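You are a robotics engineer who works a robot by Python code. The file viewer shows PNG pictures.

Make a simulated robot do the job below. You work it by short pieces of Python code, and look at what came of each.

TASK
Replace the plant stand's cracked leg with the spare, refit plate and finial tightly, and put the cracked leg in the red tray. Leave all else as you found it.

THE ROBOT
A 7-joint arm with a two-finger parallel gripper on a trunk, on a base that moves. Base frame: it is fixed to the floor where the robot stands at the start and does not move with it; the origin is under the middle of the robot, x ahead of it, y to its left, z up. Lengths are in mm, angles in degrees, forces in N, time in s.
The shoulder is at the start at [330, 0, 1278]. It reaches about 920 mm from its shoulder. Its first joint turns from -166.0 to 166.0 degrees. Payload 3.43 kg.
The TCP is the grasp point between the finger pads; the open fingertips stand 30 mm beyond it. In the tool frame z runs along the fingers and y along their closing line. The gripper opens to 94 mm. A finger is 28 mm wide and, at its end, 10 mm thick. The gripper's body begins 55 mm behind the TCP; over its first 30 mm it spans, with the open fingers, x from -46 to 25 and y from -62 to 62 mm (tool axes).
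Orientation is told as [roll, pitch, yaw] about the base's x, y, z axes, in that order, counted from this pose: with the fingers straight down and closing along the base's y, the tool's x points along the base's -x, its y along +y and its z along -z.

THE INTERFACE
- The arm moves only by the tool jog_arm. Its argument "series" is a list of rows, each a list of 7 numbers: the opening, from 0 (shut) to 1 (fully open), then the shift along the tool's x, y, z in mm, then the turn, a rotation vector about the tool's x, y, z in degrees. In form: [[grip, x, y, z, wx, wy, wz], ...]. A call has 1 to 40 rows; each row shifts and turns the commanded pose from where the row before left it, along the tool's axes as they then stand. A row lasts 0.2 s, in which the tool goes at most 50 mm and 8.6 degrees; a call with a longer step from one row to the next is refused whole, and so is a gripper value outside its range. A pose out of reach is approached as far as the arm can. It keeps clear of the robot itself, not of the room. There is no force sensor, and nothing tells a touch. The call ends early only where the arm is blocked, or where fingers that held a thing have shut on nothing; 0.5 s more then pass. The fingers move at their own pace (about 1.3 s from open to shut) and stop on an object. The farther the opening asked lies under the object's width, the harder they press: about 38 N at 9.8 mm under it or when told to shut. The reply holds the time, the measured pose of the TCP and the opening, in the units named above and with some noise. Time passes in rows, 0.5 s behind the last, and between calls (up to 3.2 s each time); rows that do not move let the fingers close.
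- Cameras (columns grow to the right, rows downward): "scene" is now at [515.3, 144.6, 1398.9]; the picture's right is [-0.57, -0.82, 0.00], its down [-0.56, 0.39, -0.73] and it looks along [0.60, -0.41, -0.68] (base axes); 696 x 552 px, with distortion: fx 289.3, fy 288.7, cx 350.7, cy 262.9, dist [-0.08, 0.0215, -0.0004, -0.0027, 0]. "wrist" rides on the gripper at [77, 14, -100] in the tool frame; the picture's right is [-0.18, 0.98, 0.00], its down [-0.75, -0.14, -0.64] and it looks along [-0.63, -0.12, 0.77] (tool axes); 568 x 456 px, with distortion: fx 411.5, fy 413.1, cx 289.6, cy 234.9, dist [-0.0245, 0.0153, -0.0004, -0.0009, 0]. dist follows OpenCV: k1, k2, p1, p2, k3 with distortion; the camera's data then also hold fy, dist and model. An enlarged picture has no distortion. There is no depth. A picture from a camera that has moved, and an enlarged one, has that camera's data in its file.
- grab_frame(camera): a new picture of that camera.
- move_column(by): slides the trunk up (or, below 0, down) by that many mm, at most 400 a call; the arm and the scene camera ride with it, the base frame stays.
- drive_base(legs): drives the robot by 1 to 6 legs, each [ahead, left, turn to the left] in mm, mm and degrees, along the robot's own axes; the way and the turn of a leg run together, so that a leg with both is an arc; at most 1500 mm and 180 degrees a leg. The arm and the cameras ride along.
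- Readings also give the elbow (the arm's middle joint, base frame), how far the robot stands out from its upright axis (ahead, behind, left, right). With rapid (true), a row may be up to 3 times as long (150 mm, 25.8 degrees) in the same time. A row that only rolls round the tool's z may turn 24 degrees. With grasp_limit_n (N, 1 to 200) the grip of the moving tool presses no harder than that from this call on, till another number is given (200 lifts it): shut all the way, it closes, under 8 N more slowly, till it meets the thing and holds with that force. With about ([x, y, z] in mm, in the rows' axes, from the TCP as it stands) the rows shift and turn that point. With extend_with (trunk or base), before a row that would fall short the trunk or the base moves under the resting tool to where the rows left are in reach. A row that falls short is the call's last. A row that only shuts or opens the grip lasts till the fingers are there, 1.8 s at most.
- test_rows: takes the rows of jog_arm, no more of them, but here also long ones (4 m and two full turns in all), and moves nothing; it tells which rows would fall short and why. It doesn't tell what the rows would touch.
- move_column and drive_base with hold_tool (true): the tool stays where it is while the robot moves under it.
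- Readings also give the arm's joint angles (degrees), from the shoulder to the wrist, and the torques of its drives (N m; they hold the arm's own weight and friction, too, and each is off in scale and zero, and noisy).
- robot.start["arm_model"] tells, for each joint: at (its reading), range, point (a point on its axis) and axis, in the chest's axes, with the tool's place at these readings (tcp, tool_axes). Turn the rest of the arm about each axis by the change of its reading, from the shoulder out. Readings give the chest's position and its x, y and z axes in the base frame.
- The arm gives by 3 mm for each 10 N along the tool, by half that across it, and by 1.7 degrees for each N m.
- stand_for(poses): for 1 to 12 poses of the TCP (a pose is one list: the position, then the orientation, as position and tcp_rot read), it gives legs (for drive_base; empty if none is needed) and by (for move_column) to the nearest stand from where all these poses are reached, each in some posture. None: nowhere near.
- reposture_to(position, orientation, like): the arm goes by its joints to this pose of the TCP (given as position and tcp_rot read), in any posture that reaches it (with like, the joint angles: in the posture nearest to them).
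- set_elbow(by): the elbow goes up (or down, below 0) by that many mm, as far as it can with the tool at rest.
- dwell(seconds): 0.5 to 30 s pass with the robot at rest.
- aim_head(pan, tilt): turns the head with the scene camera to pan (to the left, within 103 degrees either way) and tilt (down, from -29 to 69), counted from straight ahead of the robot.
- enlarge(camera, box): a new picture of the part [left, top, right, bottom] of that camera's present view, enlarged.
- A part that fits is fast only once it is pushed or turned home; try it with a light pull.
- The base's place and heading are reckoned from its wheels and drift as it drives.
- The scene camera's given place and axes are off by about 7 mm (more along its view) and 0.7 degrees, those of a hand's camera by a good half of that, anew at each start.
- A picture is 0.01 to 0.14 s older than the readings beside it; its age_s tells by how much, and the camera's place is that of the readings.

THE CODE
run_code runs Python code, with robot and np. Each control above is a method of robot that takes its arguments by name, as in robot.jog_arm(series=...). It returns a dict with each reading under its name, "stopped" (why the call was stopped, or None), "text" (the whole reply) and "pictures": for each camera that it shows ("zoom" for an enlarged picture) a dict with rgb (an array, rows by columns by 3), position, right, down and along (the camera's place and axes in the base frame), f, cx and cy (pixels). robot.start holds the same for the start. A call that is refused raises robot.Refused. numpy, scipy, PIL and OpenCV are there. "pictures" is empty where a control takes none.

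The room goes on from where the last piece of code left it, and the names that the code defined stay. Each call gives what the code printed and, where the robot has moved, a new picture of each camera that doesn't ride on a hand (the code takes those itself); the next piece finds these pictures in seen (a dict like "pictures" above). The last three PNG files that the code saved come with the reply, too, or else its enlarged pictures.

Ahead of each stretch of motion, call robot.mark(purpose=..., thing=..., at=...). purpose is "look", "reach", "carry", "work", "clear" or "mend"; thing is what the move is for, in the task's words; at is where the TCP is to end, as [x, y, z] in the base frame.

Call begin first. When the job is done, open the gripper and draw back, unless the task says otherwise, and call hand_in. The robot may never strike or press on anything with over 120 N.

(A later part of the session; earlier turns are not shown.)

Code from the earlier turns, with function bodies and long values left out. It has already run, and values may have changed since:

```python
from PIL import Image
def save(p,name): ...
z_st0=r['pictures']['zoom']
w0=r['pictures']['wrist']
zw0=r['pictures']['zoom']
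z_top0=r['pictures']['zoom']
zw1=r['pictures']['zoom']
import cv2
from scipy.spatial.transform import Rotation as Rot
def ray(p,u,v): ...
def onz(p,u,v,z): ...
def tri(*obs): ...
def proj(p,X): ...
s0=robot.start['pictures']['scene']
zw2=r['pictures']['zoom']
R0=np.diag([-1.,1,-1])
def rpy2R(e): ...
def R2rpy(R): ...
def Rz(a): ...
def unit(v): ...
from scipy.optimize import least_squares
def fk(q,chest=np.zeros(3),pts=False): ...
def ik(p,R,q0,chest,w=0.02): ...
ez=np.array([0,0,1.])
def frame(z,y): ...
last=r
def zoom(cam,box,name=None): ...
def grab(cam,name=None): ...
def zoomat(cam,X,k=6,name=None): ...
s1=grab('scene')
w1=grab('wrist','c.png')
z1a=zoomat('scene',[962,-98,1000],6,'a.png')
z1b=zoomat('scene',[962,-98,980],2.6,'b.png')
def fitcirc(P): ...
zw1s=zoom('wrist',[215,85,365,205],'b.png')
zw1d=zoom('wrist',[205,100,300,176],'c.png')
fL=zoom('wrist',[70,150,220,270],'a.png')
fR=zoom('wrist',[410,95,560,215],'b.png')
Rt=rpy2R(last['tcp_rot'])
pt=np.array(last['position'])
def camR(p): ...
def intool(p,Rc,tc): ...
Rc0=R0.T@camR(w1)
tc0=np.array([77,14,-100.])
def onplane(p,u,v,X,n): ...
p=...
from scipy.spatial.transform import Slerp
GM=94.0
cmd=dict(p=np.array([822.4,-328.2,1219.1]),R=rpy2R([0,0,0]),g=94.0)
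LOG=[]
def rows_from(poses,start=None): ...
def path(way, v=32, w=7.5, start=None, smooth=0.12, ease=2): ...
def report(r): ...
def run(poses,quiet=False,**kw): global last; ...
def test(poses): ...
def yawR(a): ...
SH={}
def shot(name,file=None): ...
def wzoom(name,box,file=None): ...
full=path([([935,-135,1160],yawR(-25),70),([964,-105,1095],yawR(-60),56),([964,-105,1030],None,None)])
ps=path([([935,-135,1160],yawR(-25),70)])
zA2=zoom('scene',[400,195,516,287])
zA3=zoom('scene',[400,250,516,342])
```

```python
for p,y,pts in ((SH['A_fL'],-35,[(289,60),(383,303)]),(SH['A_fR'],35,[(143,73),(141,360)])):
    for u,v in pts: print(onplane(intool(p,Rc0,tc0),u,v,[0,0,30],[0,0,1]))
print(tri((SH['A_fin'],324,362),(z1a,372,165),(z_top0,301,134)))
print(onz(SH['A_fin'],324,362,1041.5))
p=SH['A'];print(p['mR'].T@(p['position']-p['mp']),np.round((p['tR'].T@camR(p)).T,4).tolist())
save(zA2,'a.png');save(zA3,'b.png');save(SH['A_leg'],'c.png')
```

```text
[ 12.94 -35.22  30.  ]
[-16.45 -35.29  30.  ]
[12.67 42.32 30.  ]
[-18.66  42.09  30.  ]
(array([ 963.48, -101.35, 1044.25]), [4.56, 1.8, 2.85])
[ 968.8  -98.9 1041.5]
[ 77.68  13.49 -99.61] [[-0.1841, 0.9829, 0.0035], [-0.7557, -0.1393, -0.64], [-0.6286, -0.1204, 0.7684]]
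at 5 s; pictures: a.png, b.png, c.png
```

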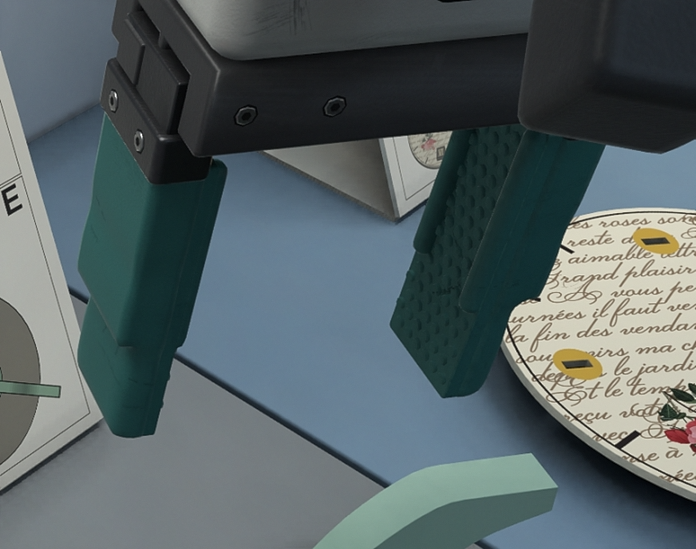

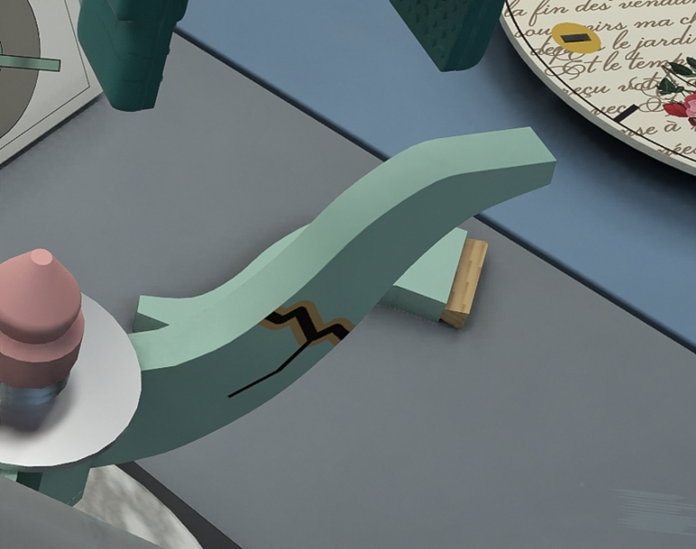

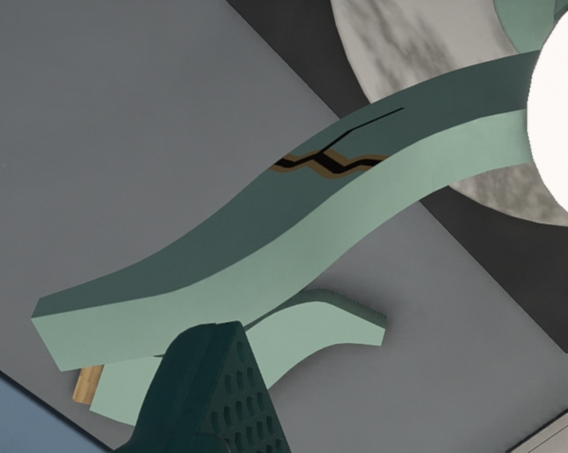

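```python
run(path([([965,-104.5,1085],yawR(-65),50)]))
shot('B','a.png');zB=zoomat('scene',[965,-104,1040],6,'b.png')
wzoom('B_fin',[210,50,410,210],'c.png')
wzoom('B_fL',[140,130,290,250]);wzoom('B_fR',[335,105,485,225]);
```

```text
t 6.9 pos [965.7, -105.0, 1082.7] err [ 0.7 -0.5 -2.3] rot [-0.1, 0.2, -64.9] rerr [0.14 0.18 0.1 ] open 50.2 stopped None
   q [-43.0, 86.3, 85.6, 135.0, 89.3, 95.7, 153.0] tau [0.21, 16.58, -10.01, -0.34, 0.84, -0.06, -0.18] chest [578.2, 1.3, 1277.2] elbow [876.1, 224.8, 1257.1]
at 7 s; pictures: scene, a.png, b.png, c.png
```

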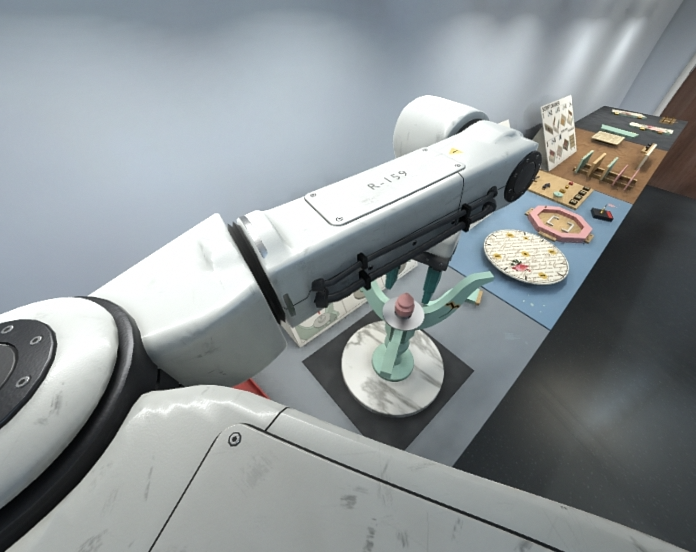

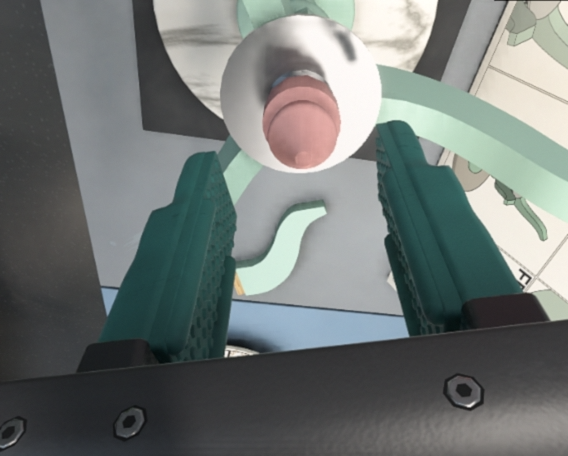

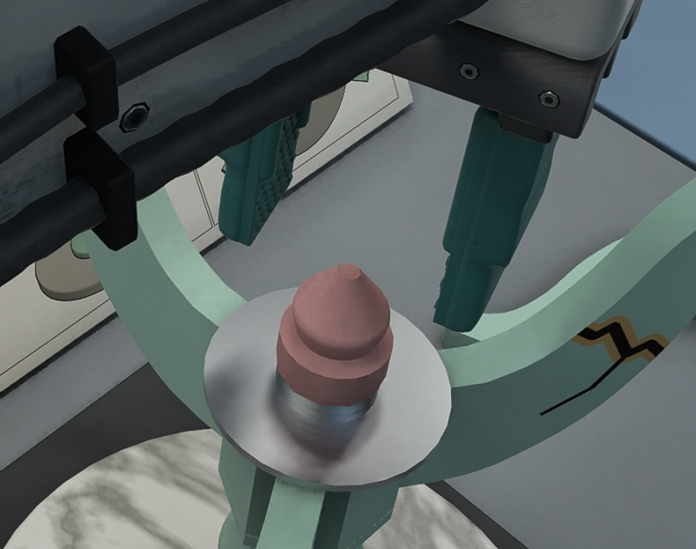

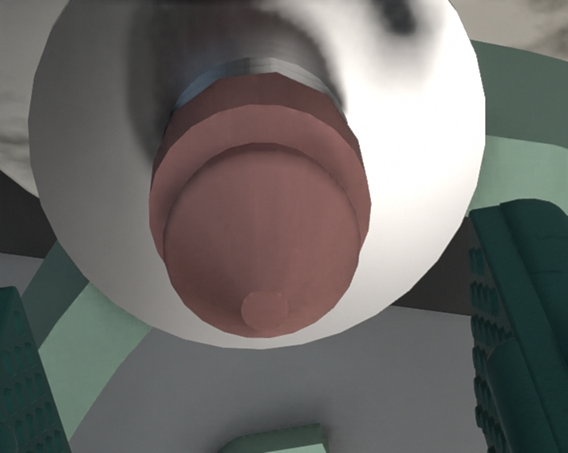

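```python
def show(p,name,gamma=1.0,box=None,k=1,pts=None,lines=None):
    im=(255*(np.asarray(p['rgb'])/255.)**gamma).astype(np.uint8)
    x0,y0=0,0
    if box is not None: x0,y0=box[:2];im=im[box[1]:box[3],box[0]:box[2]]
    if k!=1: im=cv2.resize(im,None,fx=k,fy=k,interpolation=cv2.INTER_CUBIC)
    im=np.ascontiguousarray(im)
    f=lambda q:(int(round(((q[0]-x0+.5)*k-.5)*16)),int(round(((q[1]-y0+.5)*k-.5)*16)))
    for q in (pts if pts is not None else []): cv2.circle(im,f(q),24,(255,0,0),-1,cv2.LINE_AA,4)
    for L in (lines or []):
        for a,b in zip(L[:-1],L[1:]): cv2.line(im,f(a),f(b),(255,255,0),1,cv2.LINE_AA,4)
    Image.fromarray(im).save(name)
show(SH['B_fL'],'a.png',0.6);show(SH['B_fR'],'b.png',0.6);show(zB,'c.png',0.6,box=[200,150,540,420],k=2)
wzoom('B_pl',[190,0,410,177]);
print(SH['B']['position'],SH['B']['tp']+SH['B']['tR']@tc0)
```

```text
[ 945.8  -27.9 1185.1] [ 945.15  -28.8  1185.  ]
at 7 s; pictures: a.png, b.png, c.png
```

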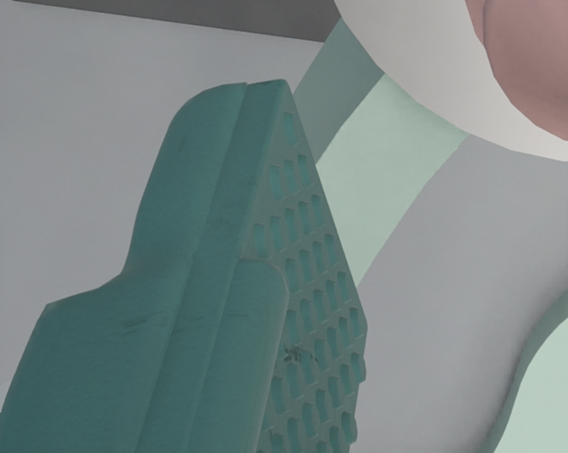

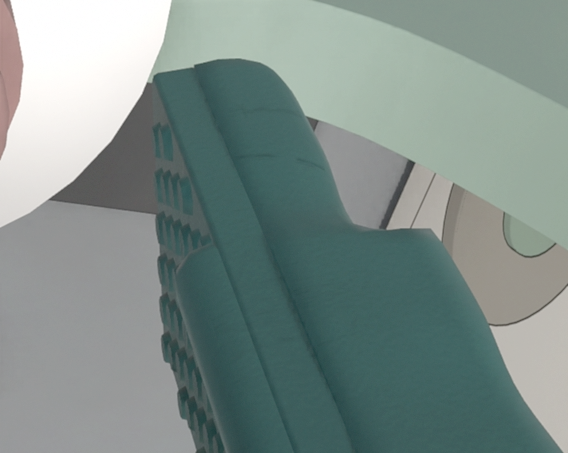

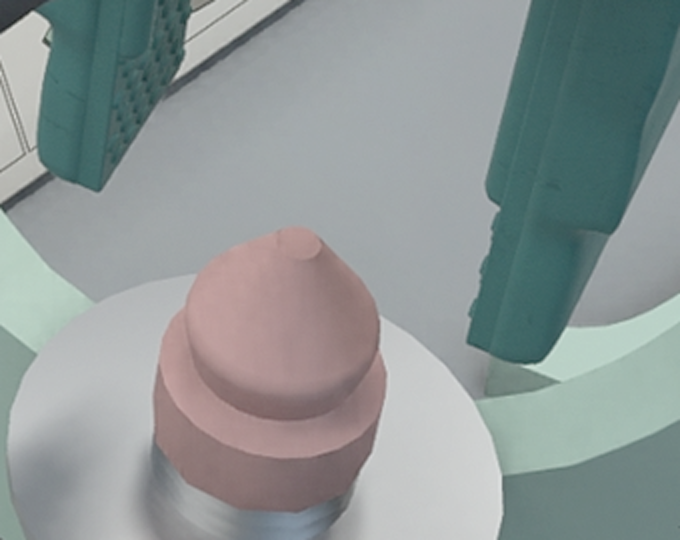

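```python
ST={'0':(np.array([574.5,-328.8,1219.0]),yawR(0)),'1':(np.array([822.4,-328.2,1219.1]),yawR(0)),'A':(SH['A']['tp'],SH['A']['tR']),'B':(SH['B']['tp'],SH['B']['tR'])}
OPEN={'0':93.9,'1':93.9,'A':69.9,'B':50.2}
OB=[]
def ob(n,*L):
    for cam,st,p,u,v in L: OB.append((n,cam,st,p,u,v))
ob('fin',('s','0',z_top0,301,134),('s','1',z1a,372,165),('w','A',SH['A_fin'],324,362),('w','B',SH['B_fin'],265,311),('s','B',zB,349.5,271.5))
ob('cr1',('s','0',z_top0,496,287),('s','1',z1a,563,307),('s','A',zA3,229,396),('w','A',SH['A_leg'],403,108),('w','0',zw1,452,198),('w','1',fR,330,89))
ob('cr2',('s','0',z_top0,535,262),('s','1',z1a,612,282),('s','A',zA3,279,371),('w','A',SH['A_leg'],352,129),('w','0',zw1,430,210))
ob('ct_tn',('s','A',zA3,556,160),('w','A',SH['A_leg'],31,318))
ob('ct_tf',('s','A',zA3,531,127),('w','A',SH['A_leg'],62,371))
ob('ct_bn',('s','A',zA3,552,183),('w','A',SH['A_leg'],39,298))
ob('sp_a',('w','0',zw0,467,255),('w','1',zw1s,527,287),('w','A',SH['A_fL'],521,73),('s','0',z_top0,538,320),('s','A',zA3,137,315),('w','B',SH['B'],325,207))
ob('sp_b',('w','0',zw0,451,266),('w','1',zw1s,507,305),('w','A',SH['A_fL'],514,100),('s','0',z_top0,543,310),('s','A',zA3,140,296))
ob('sp_lo',('w','0',zw0,75,215),('w','1',zw1d,145,267),('w','A',SH['A_fL'],47,203),('s','A',zA3,467,231))
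ob('sp_up',('w','0',zw0,170,165),('w','1',zw1d,317,143),('s','A',zA3,445,304))
ob('matR',('s','0',z_st0,528,398),('s','1',z1b,527,401),('w','0',zw2,38,45),('w','B',SH['B'],142,129))
ob('matF',('w','0',zw1,258,194),('w','1',w1,400,191),('w','A',SH['A'],324,169))
ob('matL',('s','0',z_st0,104,377),('s','1',z1b,95,373))
ob('l2a',('s','0',z_top0,78,371),('s','1',z1b,289,401));ob('l2b',('s','0',z_top0,121,379),('s','1',z1b,316,405))
ob((1,-1),('w','1',fL,308,44),('w','A',SH['A_fL'],289,60),('w','B',SH['B_fL'],286,78),('s','A',zA2,443,398))
ob((-1,-1),('w','1',fL,417,281),('w','A',SH['A_fL'],383,303),('w','B',SH['B_fL'],368,325),('s','A',zA2,389,326),('s','B',zB,433.5,322.5))
ob((1,1),('w','1',fR,141,68),('w','A',SH['A_fR'],143,73),('w','B',SH['B_fR'],152,74))
ob((-1,1),('w','1',fR,121,343),('w','A',SH['A_fR'],141,360),('s','B',zB,249.5,246))
OB=[o for o in OB if not(o[1]=='s' and o[2]=='B' and isinstance(o[0],tuple))]
ob((1,-1),('s','B',zB,433.5,322.5));ob((1,1),('s','B',zB,249.5,246))
def ortho(M): U,_,V=np.linalg.svd(M);return U@V
Rc0=ortho(np.array([[-0.1832,0.9831,0.0],[-0.7545,-0.1404,-0.6412],[-0.6303,-0.1178,0.7674]]).T)
Rs1=ortho(camR(s1));ts1=np.array(s1['position']);Rs0=ortho(camR(s0));ts0=np.array(s0['position'])
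def rv(x): return Rot.from_rotvec(x,degrees=True).as_matrix()
def nrm(p,u,v):
    q=intool(p,np.eye(3),np.zeros(3));d=ray(q,u,v)[1];return d[:2]/d[2]
def BA(verbose=True):
    names=sorted({o[0] for o in OB if isinstance(o[0],str)});sts=list(ST)
    X0=np.array([tri(*[(o[3],o[4],o[5]) for o in OB if o[0]==n])[0] for n in names])
    N=[nrm(*o[3:]) for o in OB]
    def un(x):
        d=dict(Rc=Rc0@rv(x[0:3]),tc=tc0+Rc0@x[3:6],dRs=rv(x[6:9]),dts=x[9:12],base=x[12:15],fg=x[15:18],fs=x[18:20])
        d['st']={s:(ST[s][0]+x[20+6*i:23+6*i],rv(x[23+6*i:26+6*i])@ST[s][1]) for i,s in enumerate(sts)}
        d['X']=dict(zip(names,X0+x[20+6*len(sts):].reshape(-1,3)));return d
    def f(x):
        d=un(x);res=[]
        for o,n in zip(OB,N):
            tp,tR=d['st'][o[2]]
            if o[1]=='w': R=tR@d['Rc'];t=tp+tR@d['tc']
            else:
                Rb,tb=(Rs0,ts0) if o[2]=='0' else (Rs1,ts1);R=Rb@d['dRs'];t=tb+Rb@d['dts']
            if isinstance(o[0],str):
                X=d['X'][o[0]]
                if o[2]=='0': X=Rz(d['base'][2])@X+np.r_[d['base'][:2],0]
            else: X=tp+tR@np.array([o[0][0]*(14+d['fg'][0]),o[0][1]*(OPEN[o[2]]/2+1+d['fg'][1]),30+d['fg'][2]])
            c=R.T@(X-t);sg=np.hypot(1.0/o[3]['f'],0.0004)
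            res+=list((c[:2]/c[2]*(1+d['fs'][int(o[1]=='s')]/100)-n)/sg)
        pr=np.r_[[.5]*3,3,3,7,[.7]*3,6,6,12,3,3,.2,1,1,1,.5,.5,np.tile([.6]*3+[.1]*3,len(sts))]
        return np.r_[res,x[:len(pr)]/pr]
    s=least_squares(f,np.zeros(20+6*len(sts)+X0.size),loss='soft_l1',f_scale=2)
    sd=np.sqrt(np.diag(np.linalg.inv(s.jac.T@s.jac)));d=un(s.x)
    if verbose:
        print('par',s.x[:20]);print('sd ',sd[:20]);print('st',s.x[20:20+6*len(sts)].reshape(-1,6))
        for i,n in enumerate(names): print(n,d['X'][n],sd[20+6*len(sts)+3*i:][:3])
        rr=s.fun[:2*len(OB)].reshape(-1,2);print('rms',rr.std())
        for o,e in zip(OB,rr):
            if np.abs(e).max()>2: print('  big',o[:3],e)
    return d
CAL=BA()
```

```text
par [-0.42  0.35 -0.16 -4.13 -3.59 10.89  0.17  0.24  0.12 -2.15 -2.36  7.55 -3.4  -1.73  0.03 -0.39 -0.34 -0.34 -0.09 -0.12]
sd  [0.14 0.13 0.06 0.35 0.72 1.02 0.16 0.17 0.12 1.47 1.44 2.45 1.08 1.7  0.11 0.06 0.13 1.   0.35 0.41]
st [[ 0.   -0.16  0.16 -0.03 -0.03 -0.02]
 [ 0.15  0.32  0.02  0.05 -0.02  0.04]
 [-0.46 -0.13 -0.01 -0.01  0.04 -0.02]
 [ 0.25 -0.02 -0.18  0.02 -0.04  0.02]]
cr1 [ 932.45 -165.47  970.57] [0.63 0.65 1.42]
cr2 [ 926.6  -178.19  980.2 ] [0.63 0.66 1.44]
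ct_bn [ 899.8  -237.67 1052.82] [0.63 1.32 1.88]
ct_tf [ 913.29 -241.78 1062.08] [0.71 1.54 2.02]
ct_tn [ 900.65 -235.92 1062.49] [0.62 1.35 1.87]
fin [ 966.72 -104.57 1044.83] [0.51 0.51 1.26]
l2a [ 882.53   20.18 1061.55] [1.15 0.95 1.83]
l2b [ 873.74   11.05 1060.57] [1.03 0.93 1.74]
matF [1118.54 -215.95  801.94] [2.31 1.27 3.07]
matL [1090.65   51.98  799.19] [3.32 1.72 4.78]
matR [ 851.91 -244.92  801.19] [1.12 0.97 1.97]
sp_a [1047.59 -280.37  813.9 ] [1.1  1.09 2.17]
sp_b [1053.66 -288.15  814.02] [1.16 1.1  2.2 ]
sp_lo [ 993.25 -442.49  814.37] [1.25 1.33 2.29]
sp_up [ 971.54 -398.05  813.96] [1.21 1.2  2.27]
rms 1.2303045371357573
  big ((-1, 1), 'w', 'A') [ -0.65 -12.92]
at 7 s; pictures: none, as the robot has not moved
```

```python
OB=[o for o in OB if not(o[0]==(-1,1) and o[2]=='A')]
CAL=BA(False);print(CAL['X']['fin'],CAL['tc'],CAL['fg'])
def cw(p,tp=None,tR=None):
    tp=p['tp'] if tp is None else tp;tR=p['tR'] if tR is None else tR
    q=intool(p,tR@CAL['Rc'],tp+tR@CAL['tc']);k=1+CAL['fs'][0]/100;q['fy']=p.get('fy',p['f'])*k;q['f']=p['f']*k;return q
def ct(p): return cw(p,np.zeros(3),np.eye(3))
def cs(p,own=False):
    Rb,tb=(ortho(camR(p)),np.array(p['position'])) if own else (Rs1,ts1)
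    q=intool(p,Rb@CAL['dRs'],tb+Rb@CAL['dts']);k=1+CAL['fs'][1]/100;q['fy']=p.get('fy',p['f'])*k;q['f']=p['f']*k;return q
for z in (990,992,994,996):
    print(z,fitcirc([onz(cs(z1a),u,v,z) for u,v in [(228,262),(240,219),(290,186),(445,219),(473,285),(455,343),(410,372),(360,379),(300,364),(250,324)]]),
      fitcirc([onz(cw(SH['B_fin']),u,v,z) for u,v in [(61,0),(35,73),(28,130),(39,197),(90,284),(150,326),(260,349),(360,326),(440,260),(485,137),(472,41),(449,0)]]))
def circ(c,r,z,n=72): a=np.linspace(0,2*np.pi,n+1);return np.c_[c[0]+r*np.cos(a),c[1]+r*np.sin(a),np.full(n+1,z)]
C=np.r_[CAL['X']['fin'][:2],0]
cs_=[circ(C,36.5,993),circ(C,16,1005),circ(C,16,1017),circ(C,15,993),circ(C,3,1044.8)]
show(SH['B_pl'],'a.png',0.8,k=2,lines=[proj(cw(SH['B_pl']),c) for c in cs_])
show(zB,'b.png',0.7,box=[180,220,500,520],k=3,lines=[proj(cs(zB),c) for c in cs_])
tipm=(CAL['X']['ct_tf']+CAL['X']['ct_tn'])/2-C;print(np.degrees(np.arctan2(tipm[1],tipm[0])),np.hypot(*tipm[:2]))
tipm=(CAL['X']['l2a']+CAL['X']['l2b'])/2-C;print(np.degrees(np.arctan2(tipm[1],tipm[0])),np.hypot(*tipm[:2]))
```

```text
[ 966.73 -104.52 1044.95] [ 73.55   9.05 -89.36] [-0.43 -0.35 -0.34]
990 (array([ 969.98, -108.6 ]), np.float64(36.86), np.float64(0.49)) (array([ 967.31, -106.87]), np.float64(37.48), np.float64(0.31))
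992 (array([ 968.99, -107.36]), np.float64(36.68), np.float64(0.48)) (array([ 967.04, -106.08]), np.float64(37.07), np.float64(0.3))
994 (array([ 968.01, -106.12]), np.float64(36.5), np.float64(0.48)) (array([ 966.77, -105.29]), np.float64(36.66), np.float64(0.3))
996 (array([ 967.02, -104.88]), np.float64(36.32), np.float64(0.48)) (array([ 966.49, -104.5 ]), np.float64(36.26), np.float64(0.3))
-113.99057614867101 146.9440604660037
126.39252423826052 149.24999103705926
at 7 s; pictures: a.png, b.png
```

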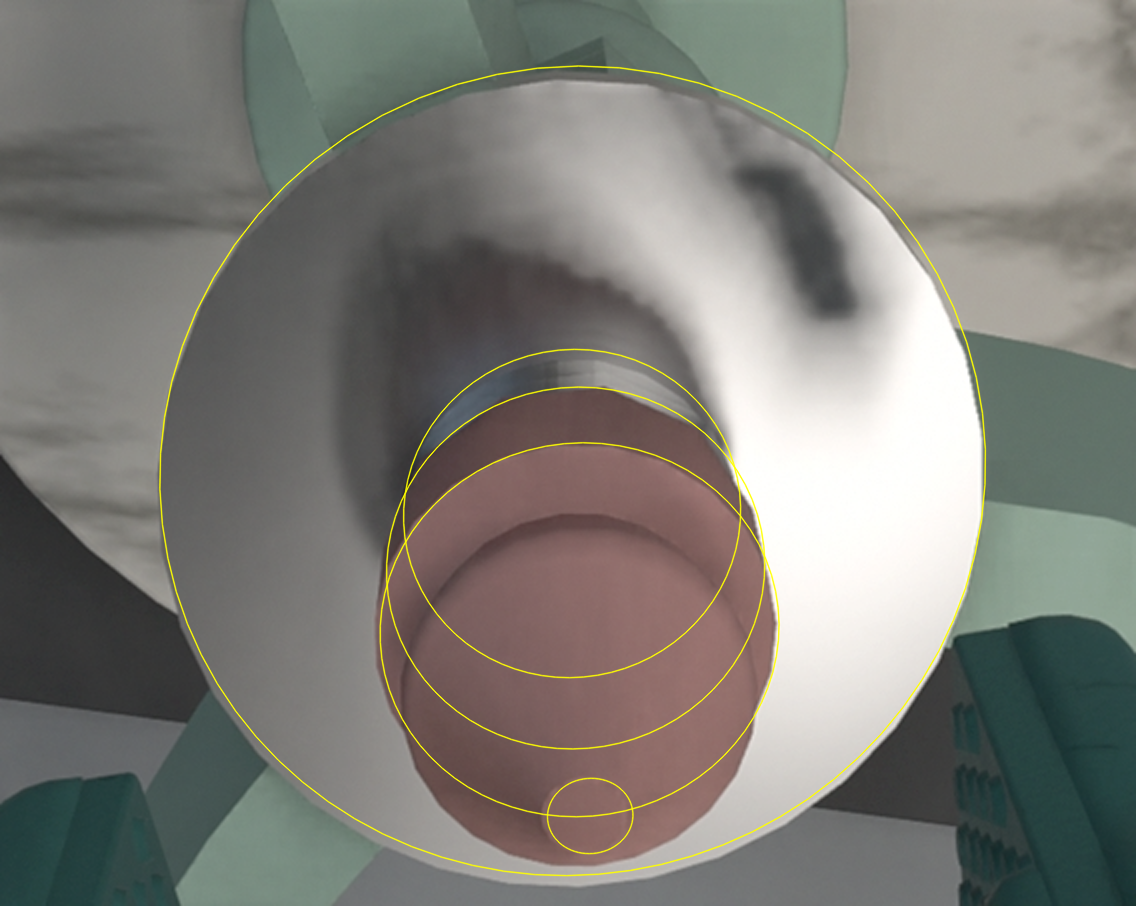

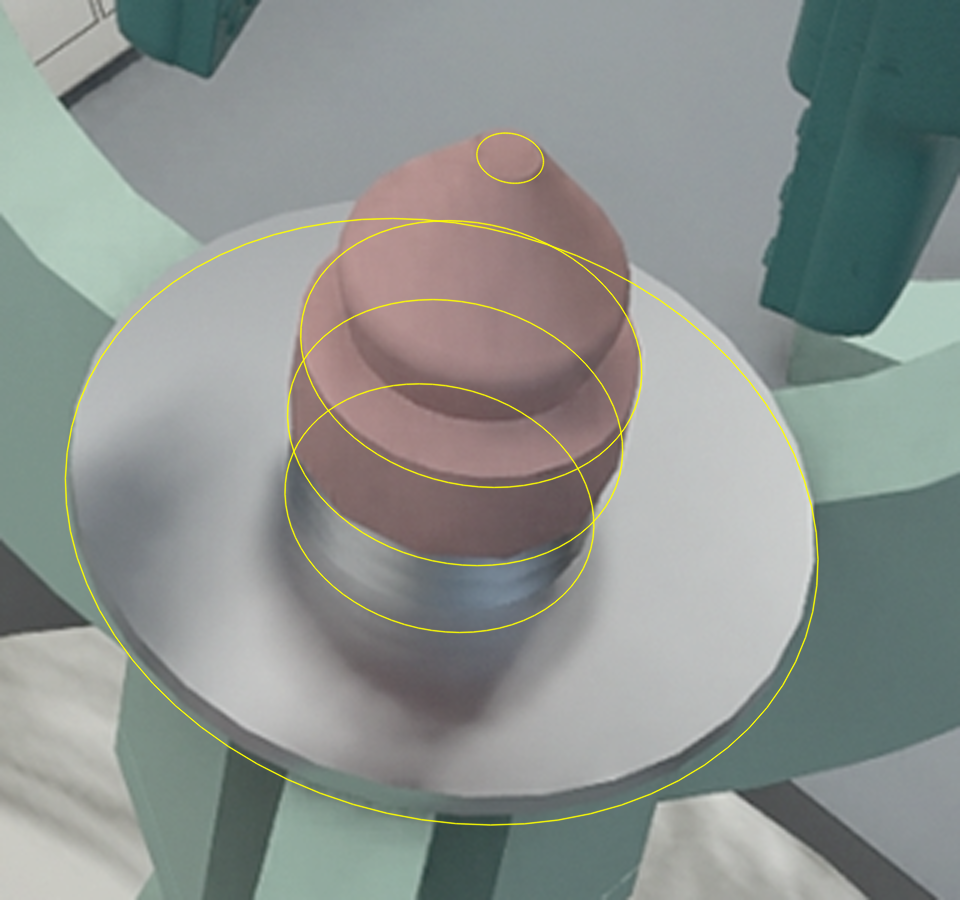

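```python
C=np.array([966.6,-104.5,0])
robot.mark(purpose='reach',thing='finial',at=[966.6,-104.5,1036])
ps=path([(C+ez*1062,None,46),(C+ez*1036,None,42)],v=18)
run(ps)
shot('C0');wzoom('C0z',[190,60,430,252]);zC0=zoom('scene',[348,255,464,347])
def grip(g,n=1,**kw): return run([(cmd['p'],cmd['R'],g)]*n,**kw)
cs_=[circ(C,36.2,996),circ(C,16,1006),circ(C,16,1018),circ(C,3,1044.9)]
show(SH['C0z'],'a.png',0.8,k=2,lines=[proj(cw(SH['C0z']),c) for c in cs_])
save(zC0,'b.png')
```

```text
t 8.4 pos [966.9, -103.9, 1034.8] err [ 0.3  0.6 -1.2] rot [-0.3, 0.1, -64.9] rerr [-0.04  0.31  0.1 ] open 42.7 stopped None
   q [-43.4, 82.6, 92.9, 134.3, 97.0, 93.1, 154.0] tau [0.33, 16.84, -9.89, 1.24, 0.97, -0.04, -0.13] chest [578.2, 1.3, 1277.2] elbow [869.7, 227.0, 1228.7]
at 8 s; pictures: scene, a.png, b.png
```

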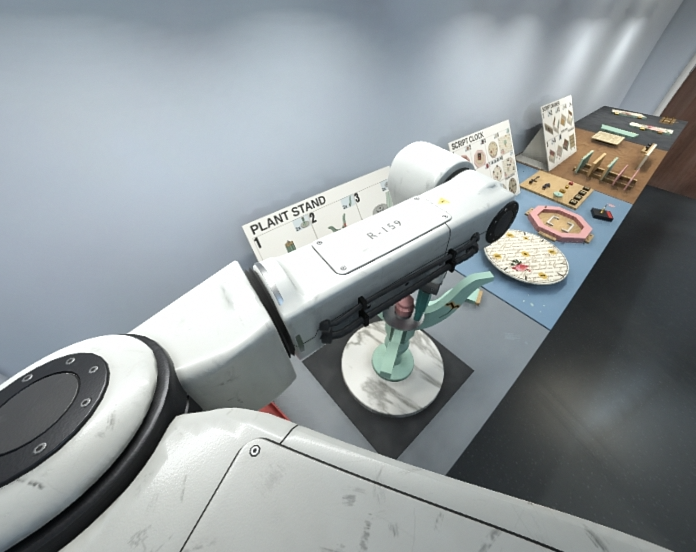

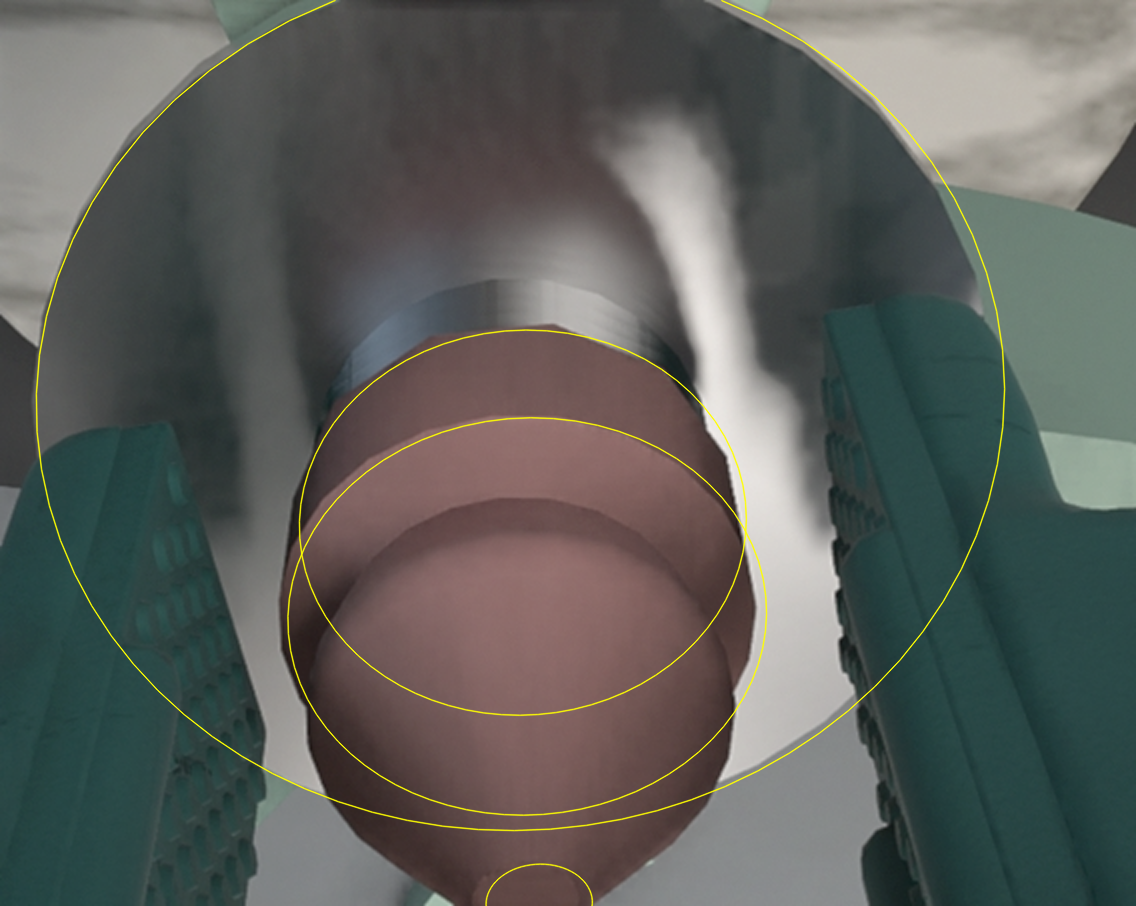

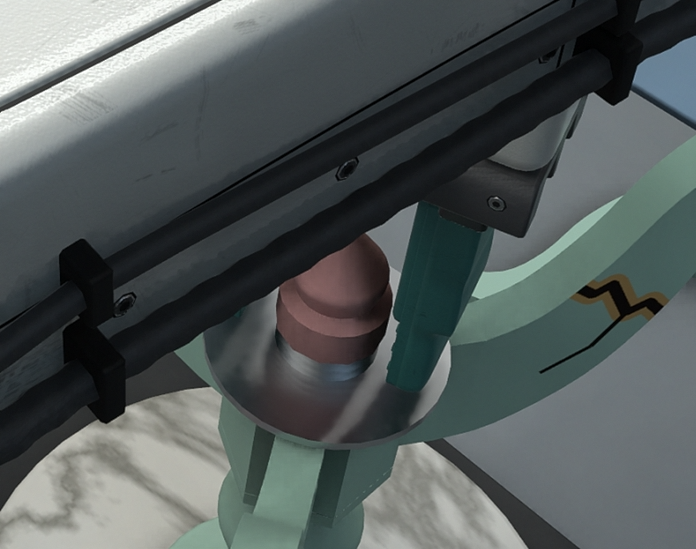

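```python
C=np.array([966.1,-104.7,0])
BOX=[335,262,505,420]
ref=zoom('scene',BOX)
def gray(p): return cv2.cvtColor(np.asarray(p['rgb']).astype(np.uint8),cv2.COLOR_RGB2GRAY)
def track(a,b,pts,h=22,s=30):
    A,B=gray(a).astype(np.float32),gray(b).astype(np.float32);out=[]
    A=cv2.copyMakeBorder(A,80,80,80,80,cv2.BORDER_REPLICATE);B=cv2.copyMakeBorder(B,80,80,80,80,cv2.BORDER_REPLICATE)
    for u,v in np.round(pts).astype(int)+80:
        m=cv2.matchTemplate(B[v-h-s:v+h+s+1,u-h-s:u+h+s+1],A[v-h:v+h+1,u-h:u+h+1],cv2.TM_CCOEFF_NORMED)
        _,mx,_,(i,j)=cv2.minMaxLoc(m);dx=dy=0
        if 0<i<2*s and 0<j<2*s:
            dx=.5*(m[j,i-1]-m[j,i+1])/(m[j,i-1]-2*m[j,i]+m[j,i+1]);dy=.5*(m[j-1,i]-m[j+1,i])/(m[j-1,i]-2*m[j,i]+m[j+1,i])
        out.append([i-s+dx,j-s+dy,mx])
    return np.array(out)
def standmove(name=None):
    z=zoom('scene',BOX,name);pts=proj(cs(ref),[CAL['X']['ct_tn'],CAL['X']['l2a'],[900,-40,820],CAL['X']['matR']])
    print('stand shift px (cracked tip, near tip, marble, mat):',track(ref,z,pts).round(2).tolist());return z
robot.mark(purpose='work',thing='finial',at=[966.1,-104.7,1036])
run([(C+ez*1036,cmd['R'],36),(C+ez*1036,cmd['R'],0),(C+ez*1036,cmd['R'],0)])
wzoom('C1z',[170,40,450,265]);standmove()
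def turn(a0,a1,z0,z1,g,w=20,ease=2,c=None):
    c=C if c is None else c
    n=1
    def prof(n): k=np.arange(n); return np.minimum(1,np.minimum(k+1,n-k)/(ease+1))
    while prof(n).sum()*w<abs(a1-a0): n+=1
    s=np.cumsum(prof(n));s/=s[-1]
    return [(c+ez*(z0+(z1-z0)*t),yawR(a0+(a1-a0)*t),g) for t in s]
run(turn(-65,-25,1036,1036,0,w=8))
standmove('b.png');wzoom('C2z',[170,40,450,265],'a.png');
```

```text
t 9.5 pos [966.4, -103.9, 1035.1] err [ 0.3  0.8 -0.9] rot [-0.2, 0.1, -64.9] rerr [0.01 0.22 0.1 ] open 30.0 stopped None
   q [-43.4, 82.6, 92.9, 134.4, 97.0, 93.1, 153.8] tau [0.63, 16.27, -9.87, 1.45, 0.19, -0.09, -0.06] chest [578.3, 1.3, 1277.1] elbow [869.7, 227.0, 1228.7]
stand shift px (cracked tip, near tip, marble, mat): [[0.21, -0.08, 1.0], [0.13, -0.04, 1.0], [0.1, -0.06, 1.0], [0.12, 0.03, 1.0]]
t 11.2 pos [966.5, -103.8, 1035.1] err [ 0.4  0.9 -0.9] rot [0.0, 0.2, -24.8] rerr [0.08 0.18 0.2 ] open 29.9 stopped None
   q [-43.5, 80.7, 92.0, 134.4, 97.8, 95.1, 114.2] tau [1.3, 15.7, -10.23, 1.99, 0.63, -0.65, -0.14] chest [578.2, 1.4, 1277.8] elbow [868.6, 224.1, 1217.5]
stand shift px (cracked tip, near tip, marble, mat): [[-0.01, 0.72, 0.99], [-0.07, 0.25, 0.99], [-0.06, 0.15, 0.99], [-0.16, 0.34, 0.99]]
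at 11 s; pictures: scene, b.png, a.png
```

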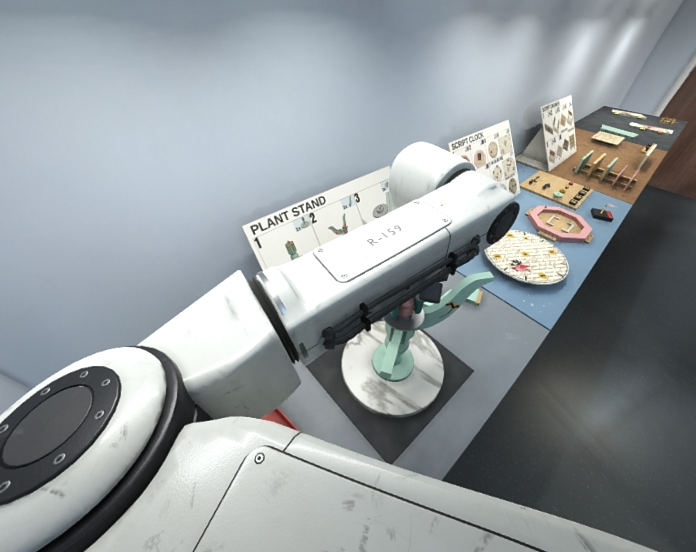

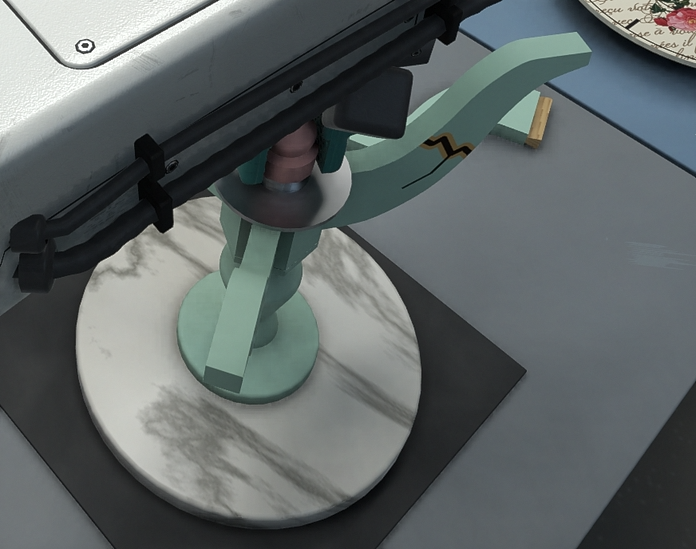

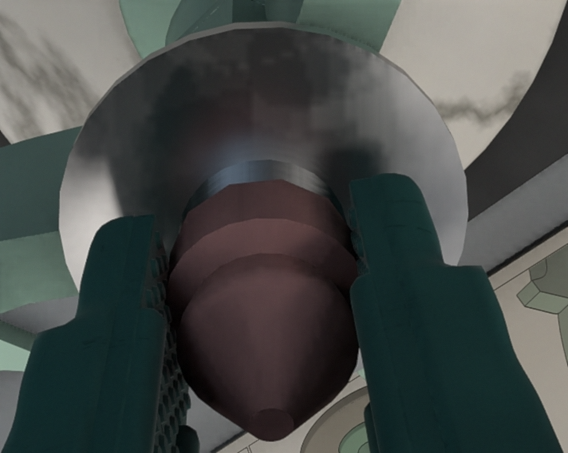

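```python
def jac(q):
    q=np.array(q,float);p0,Ra=fk(q);J=np.zeros((6,7))
    for i in range(7):
        qq=q.copy();qq[i]+=0.01;p,R=fk(qq);J[:3,i]=(p-p0)/1000/np.radians(.01);J[3:,i]=Rot.from_matrix(R@Ra.T).as_rotvec()/np.radians(.01)
    return J
def force(r,r0):
    # wrench that the tool exerts, relative to reading r0
    J=jac(r['joint angles']);dt=np.array(r['joint torques'])-np.array(r0['joint torques']);W=1/np.array([.6,.6,.5,.5,.2,.15,.1])
    A=np.r_[J.T*W[:,None],np.c_[np.zeros((3,3)),np.eye(3)/0.3]];return np.linalg.lstsq(A,np.r_[dt*W,0,0,0],rcond=None)[0]
rfree=LOG[-3][1]
print(force(last,rfree))
run(turn(-25,250,1036,1037.8,0,w=18))
print(force(last,rfree))
standmove('b.png');wzoom('C3z',[170,40,450,265]);shot('C3')
show(SH['C1z'],'a.png',0.7,k=2);show(SH['C3z'],'c.png',0.7,k=2)
```

```text
[-1.5  -2.58  0.29 -0.09  0.04  0.02]
t 15.2 pos [965.6, -103.5, 1037.6] err [-0.5  1.2 -0.2] rot [0.1, 0.0, -109.9] rerr [-0.03 -0.09  0.1 ] open 29.9 stopped None
   q [-43.6, 79.9, 91.3, 134.6, 98.2, 96.1, -160.9] tau [0.04, 17.05, -11.21, 1.09, 1.36, -0.06, -0.13] chest [578.2, 1.2, 1277.5] elbow [867.1, 222.1, 1212.8]
[ 1.01  0.11  2.7  -0.06  0.01  0.  ]
stand shift px (cracked tip, near tip, marble, mat): [[-0.62, 0.16, 0.99], [0.31, 0.64, 0.99], [-0.45, 0.42, 0.98], [-0.31, 0.28, 0.99]]
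at 15 s; pictures: scene, b.png, a.png, c.png
```

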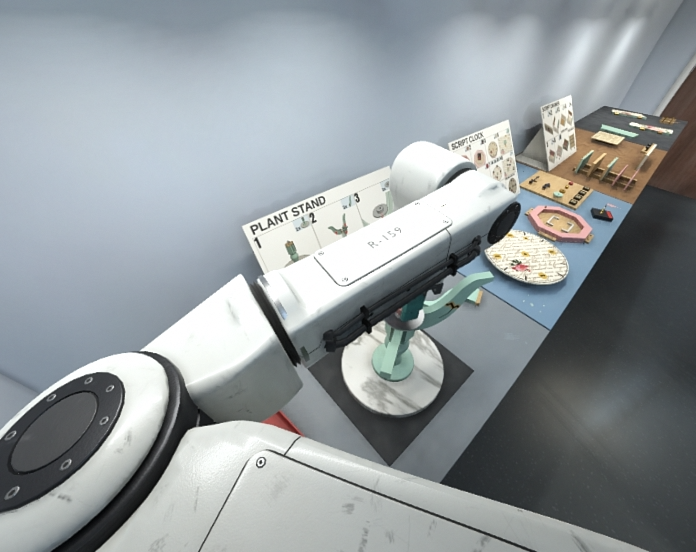

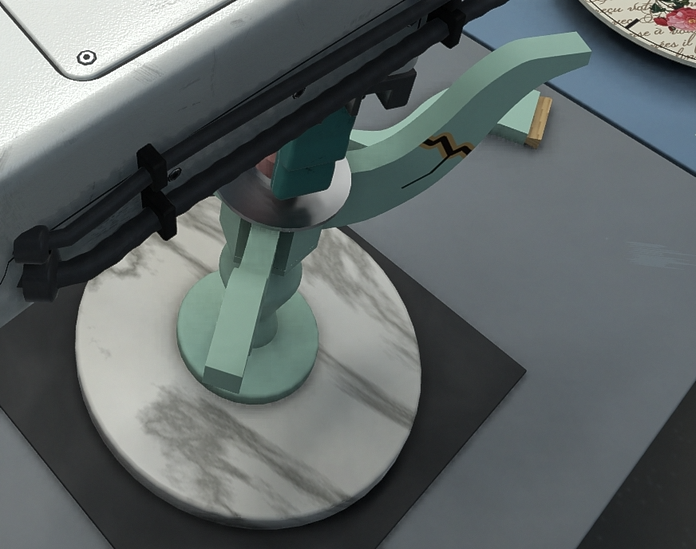

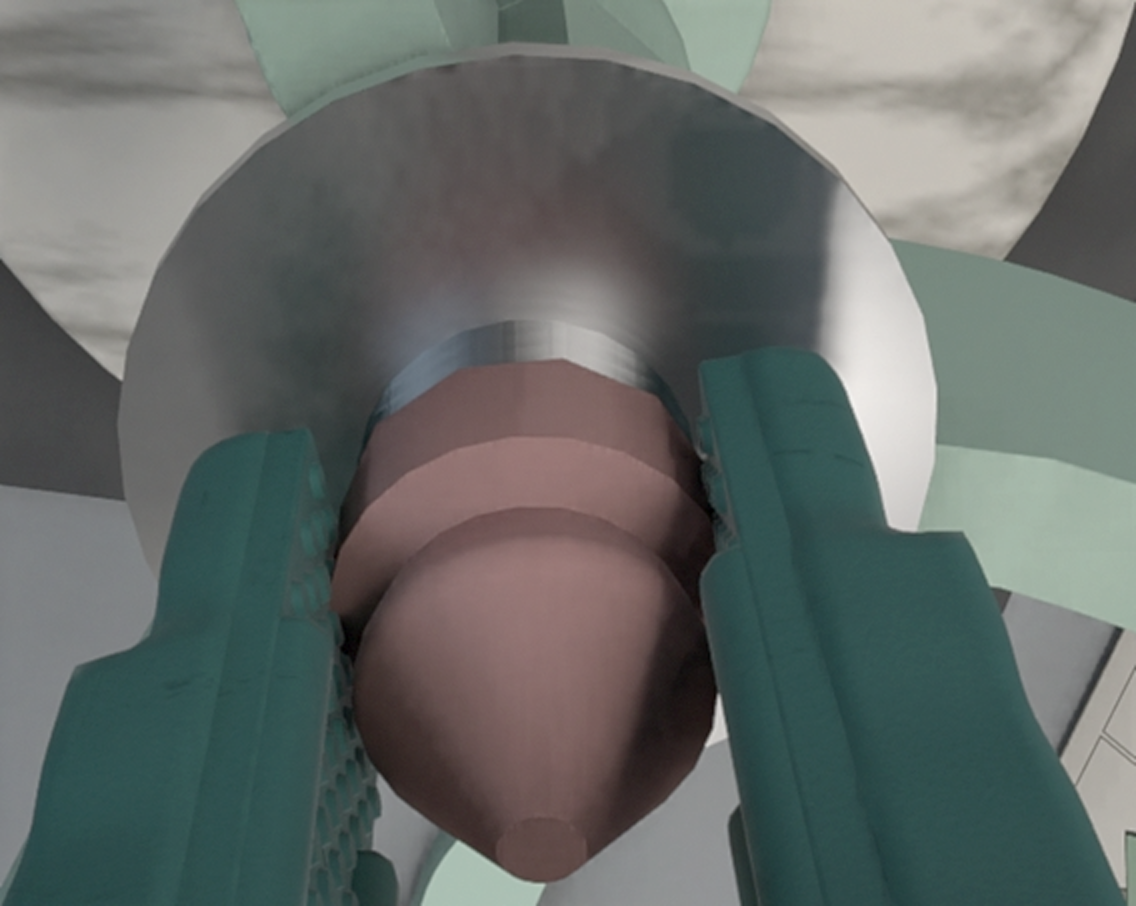

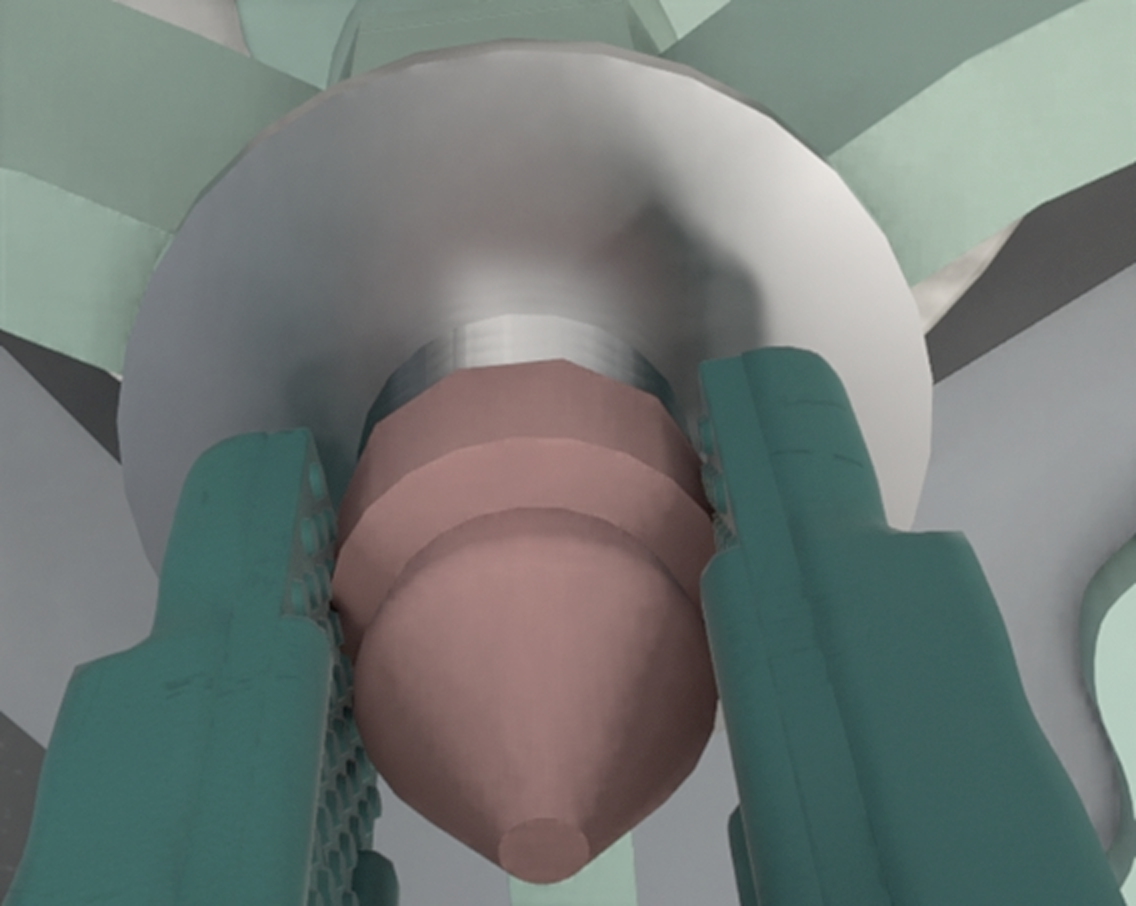

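```python
def stroke(a0,a1,zs,ze,w=20,gopen=41):
    cur=globals()['YAW']
    ps=[(cmd['p'],cmd['R'],gopen)]+turn(cur,a0,cmd['p'][2],zs,gopen,w=23.5,ease=1)
    ps+= [(C+ez*zs,yawR(a0),gopen),(C+ez*zs,yawR(a0),0)]
    r0=run(ps)
    r1=run(turn(a0,a1,zs,ze,0,w=w));globals()['YAW']=a1
    print('force',force(r0,rfree),force(r1,rfree))
YAW=250
test(turn(250,-80,1037.8,1037.1,41,w=23.5,ease=1))
```

```text
16 rows: every row is in reach
at 15 s; pictures: scene
```

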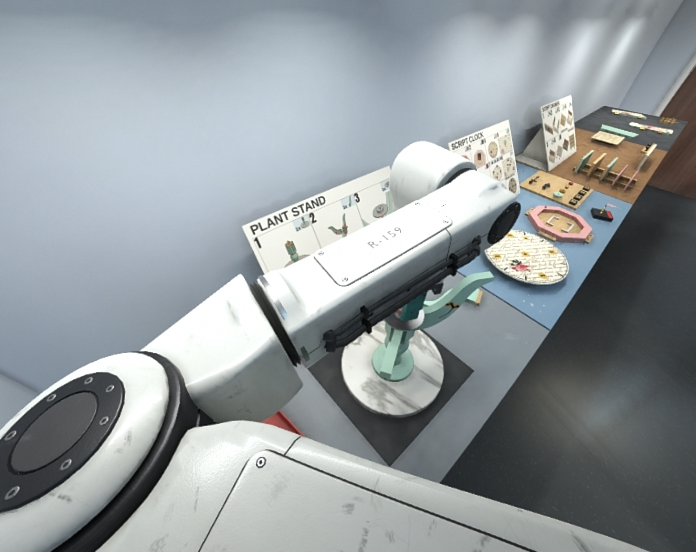

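```python
robot.mark(purpose='work',thing='finial',at=[966.1,-104.7,1039.8])
stroke(-80,250,1037.1,1039.8)
standmove();wzoom('C4z',[170,40,450,265])
show(SH['C4z'],'c.png',0.7,k=2)
```

```text
t 20.2 pos [965.9, -103.7, 1037.9] err [-0.2  1.   0.8] rot [-0.3, -0.1, -79.8] rerr [-0.15  0.28  0.2 ] open 30.8 stopped None
   q [-42.6, 92.5, 98.3, 134.4, 93.7, 82.2, 168.1] tau [0.19, 17.13, -10.18, -0.26, 0.99, -0.05, -0.14] chest [578.2, 1.2, 1277.8] elbow [873.8, 226.2, 1289.7]
t 24.4 pos [966.4, -103.4, 1039.6] err [ 0.3  1.3 -0.2] rot [-0.1, -0.3, -109.6] rerr [-0.25  0.2   0.4 ] open 30.8 stopped None
   q [-43.6, 81.5, 91.9, 134.7, 97.3, 94.4, -161.2] tau [1.45, 17.94, -12.7, 2.32, 1.0, -0.3, -0.14] chest [578.5, 1.3, 1277.5] elbow [872.7, 224.1, 1220.9]
force [ 2.64  0.02 -0.28 -0.02  0.31  0.03] [-2.03 -1.74  8.76  0.08  0.08  0.01]
stand shift px (cracked tip, near tip, marble, mat): [[0.05, 0.35, 0.99], [0.74, 1.11, 0.99], [0.88, 0.91, 0.99], [0.06, 0.41, 0.99]]
at 24 s; pictures: scene, c.png
```

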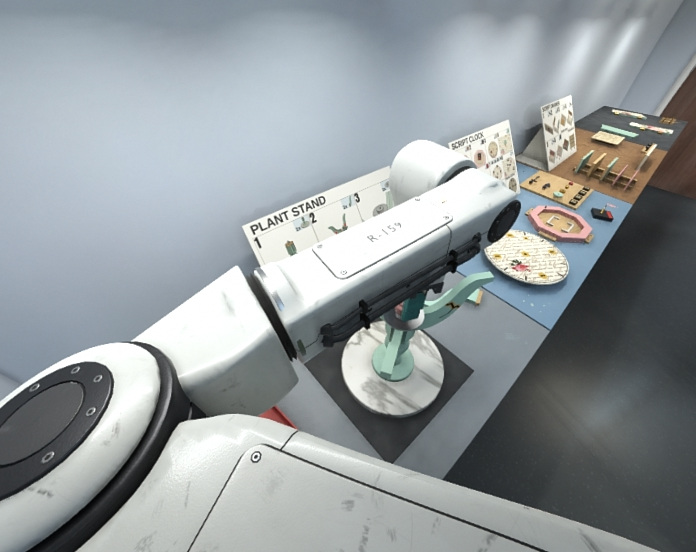

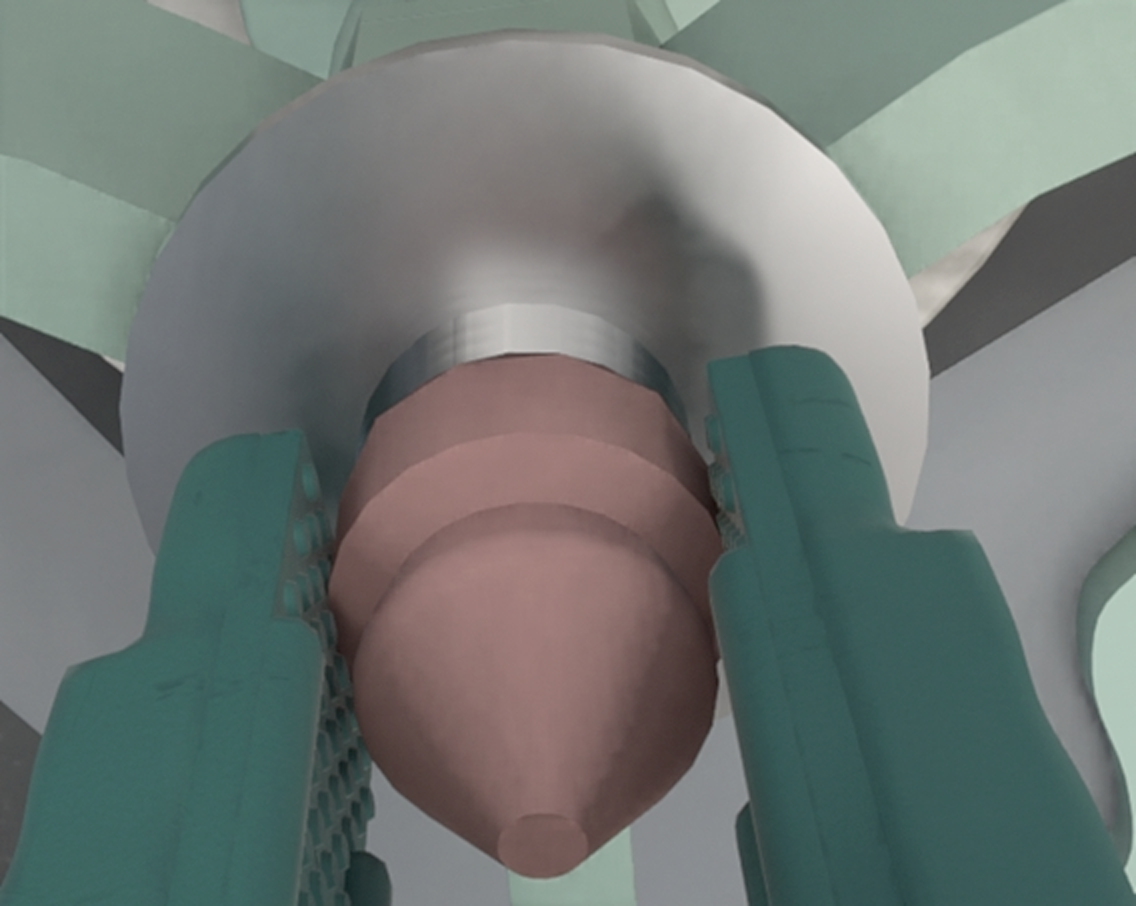

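```python
robot.mark(purpose='work',thing='finial',at=[966.1,-104.7,1040.3])
stroke(-80,250,1037.9,1040.3)
standmove();wzoom('C5z',[170,40,450,265])
show(SH['C5z'],'c.png',0.7,k=2)
```

```text
t 29.6 pos [966.8, -103.9, 1040.0] err [0.7 0.8 2.1] rot [-0.3, 0.1, -80.0] rerr [0.05 0.31 0.  ] open 30.5 stopped None
   q [-42.6, 92.7, 98.0, 134.4, 93.3, 82.2, 168.4] tau [0.43, 17.67, -10.56, -0.69, 1.26, -0.01, -0.2] chest [578.1, 1.2, 1277.4] elbow [877.1, 223.4, 1288.6]
t 33.8 pos [964.7, -104.8, 1040.2] err [-1.4 -0.1 -0.1] rot [0.0, -0.2, -109.8] rerr [-0.19  0.07  0.2 ] open 30.5 stopped None
   q [-43.5, 81.3, 91.5, 134.6, 97.2, 94.9, -161.0] tau [0.69, 17.62, -10.99, 0.75, 1.23, 0.24, -0.19] chest [578.2, 1.2, 1277.5] elbow [868.6, 226.1, 1220.5]
force [ 3.71 -0.38  0.55  0.09  0.31  0.08] [0.95 0.06 2.96 0.21 0.08 0.05]
stand shift px (cracked tip, near tip, marble, mat): [[-0.33, 0.34, 0.99], [-0.21, 0.37, 0.99], [-0.15, 0.19, 0.99], [-0.19, 0.26, 0.99]]
at 34 s; pictures: scene, c.png
```

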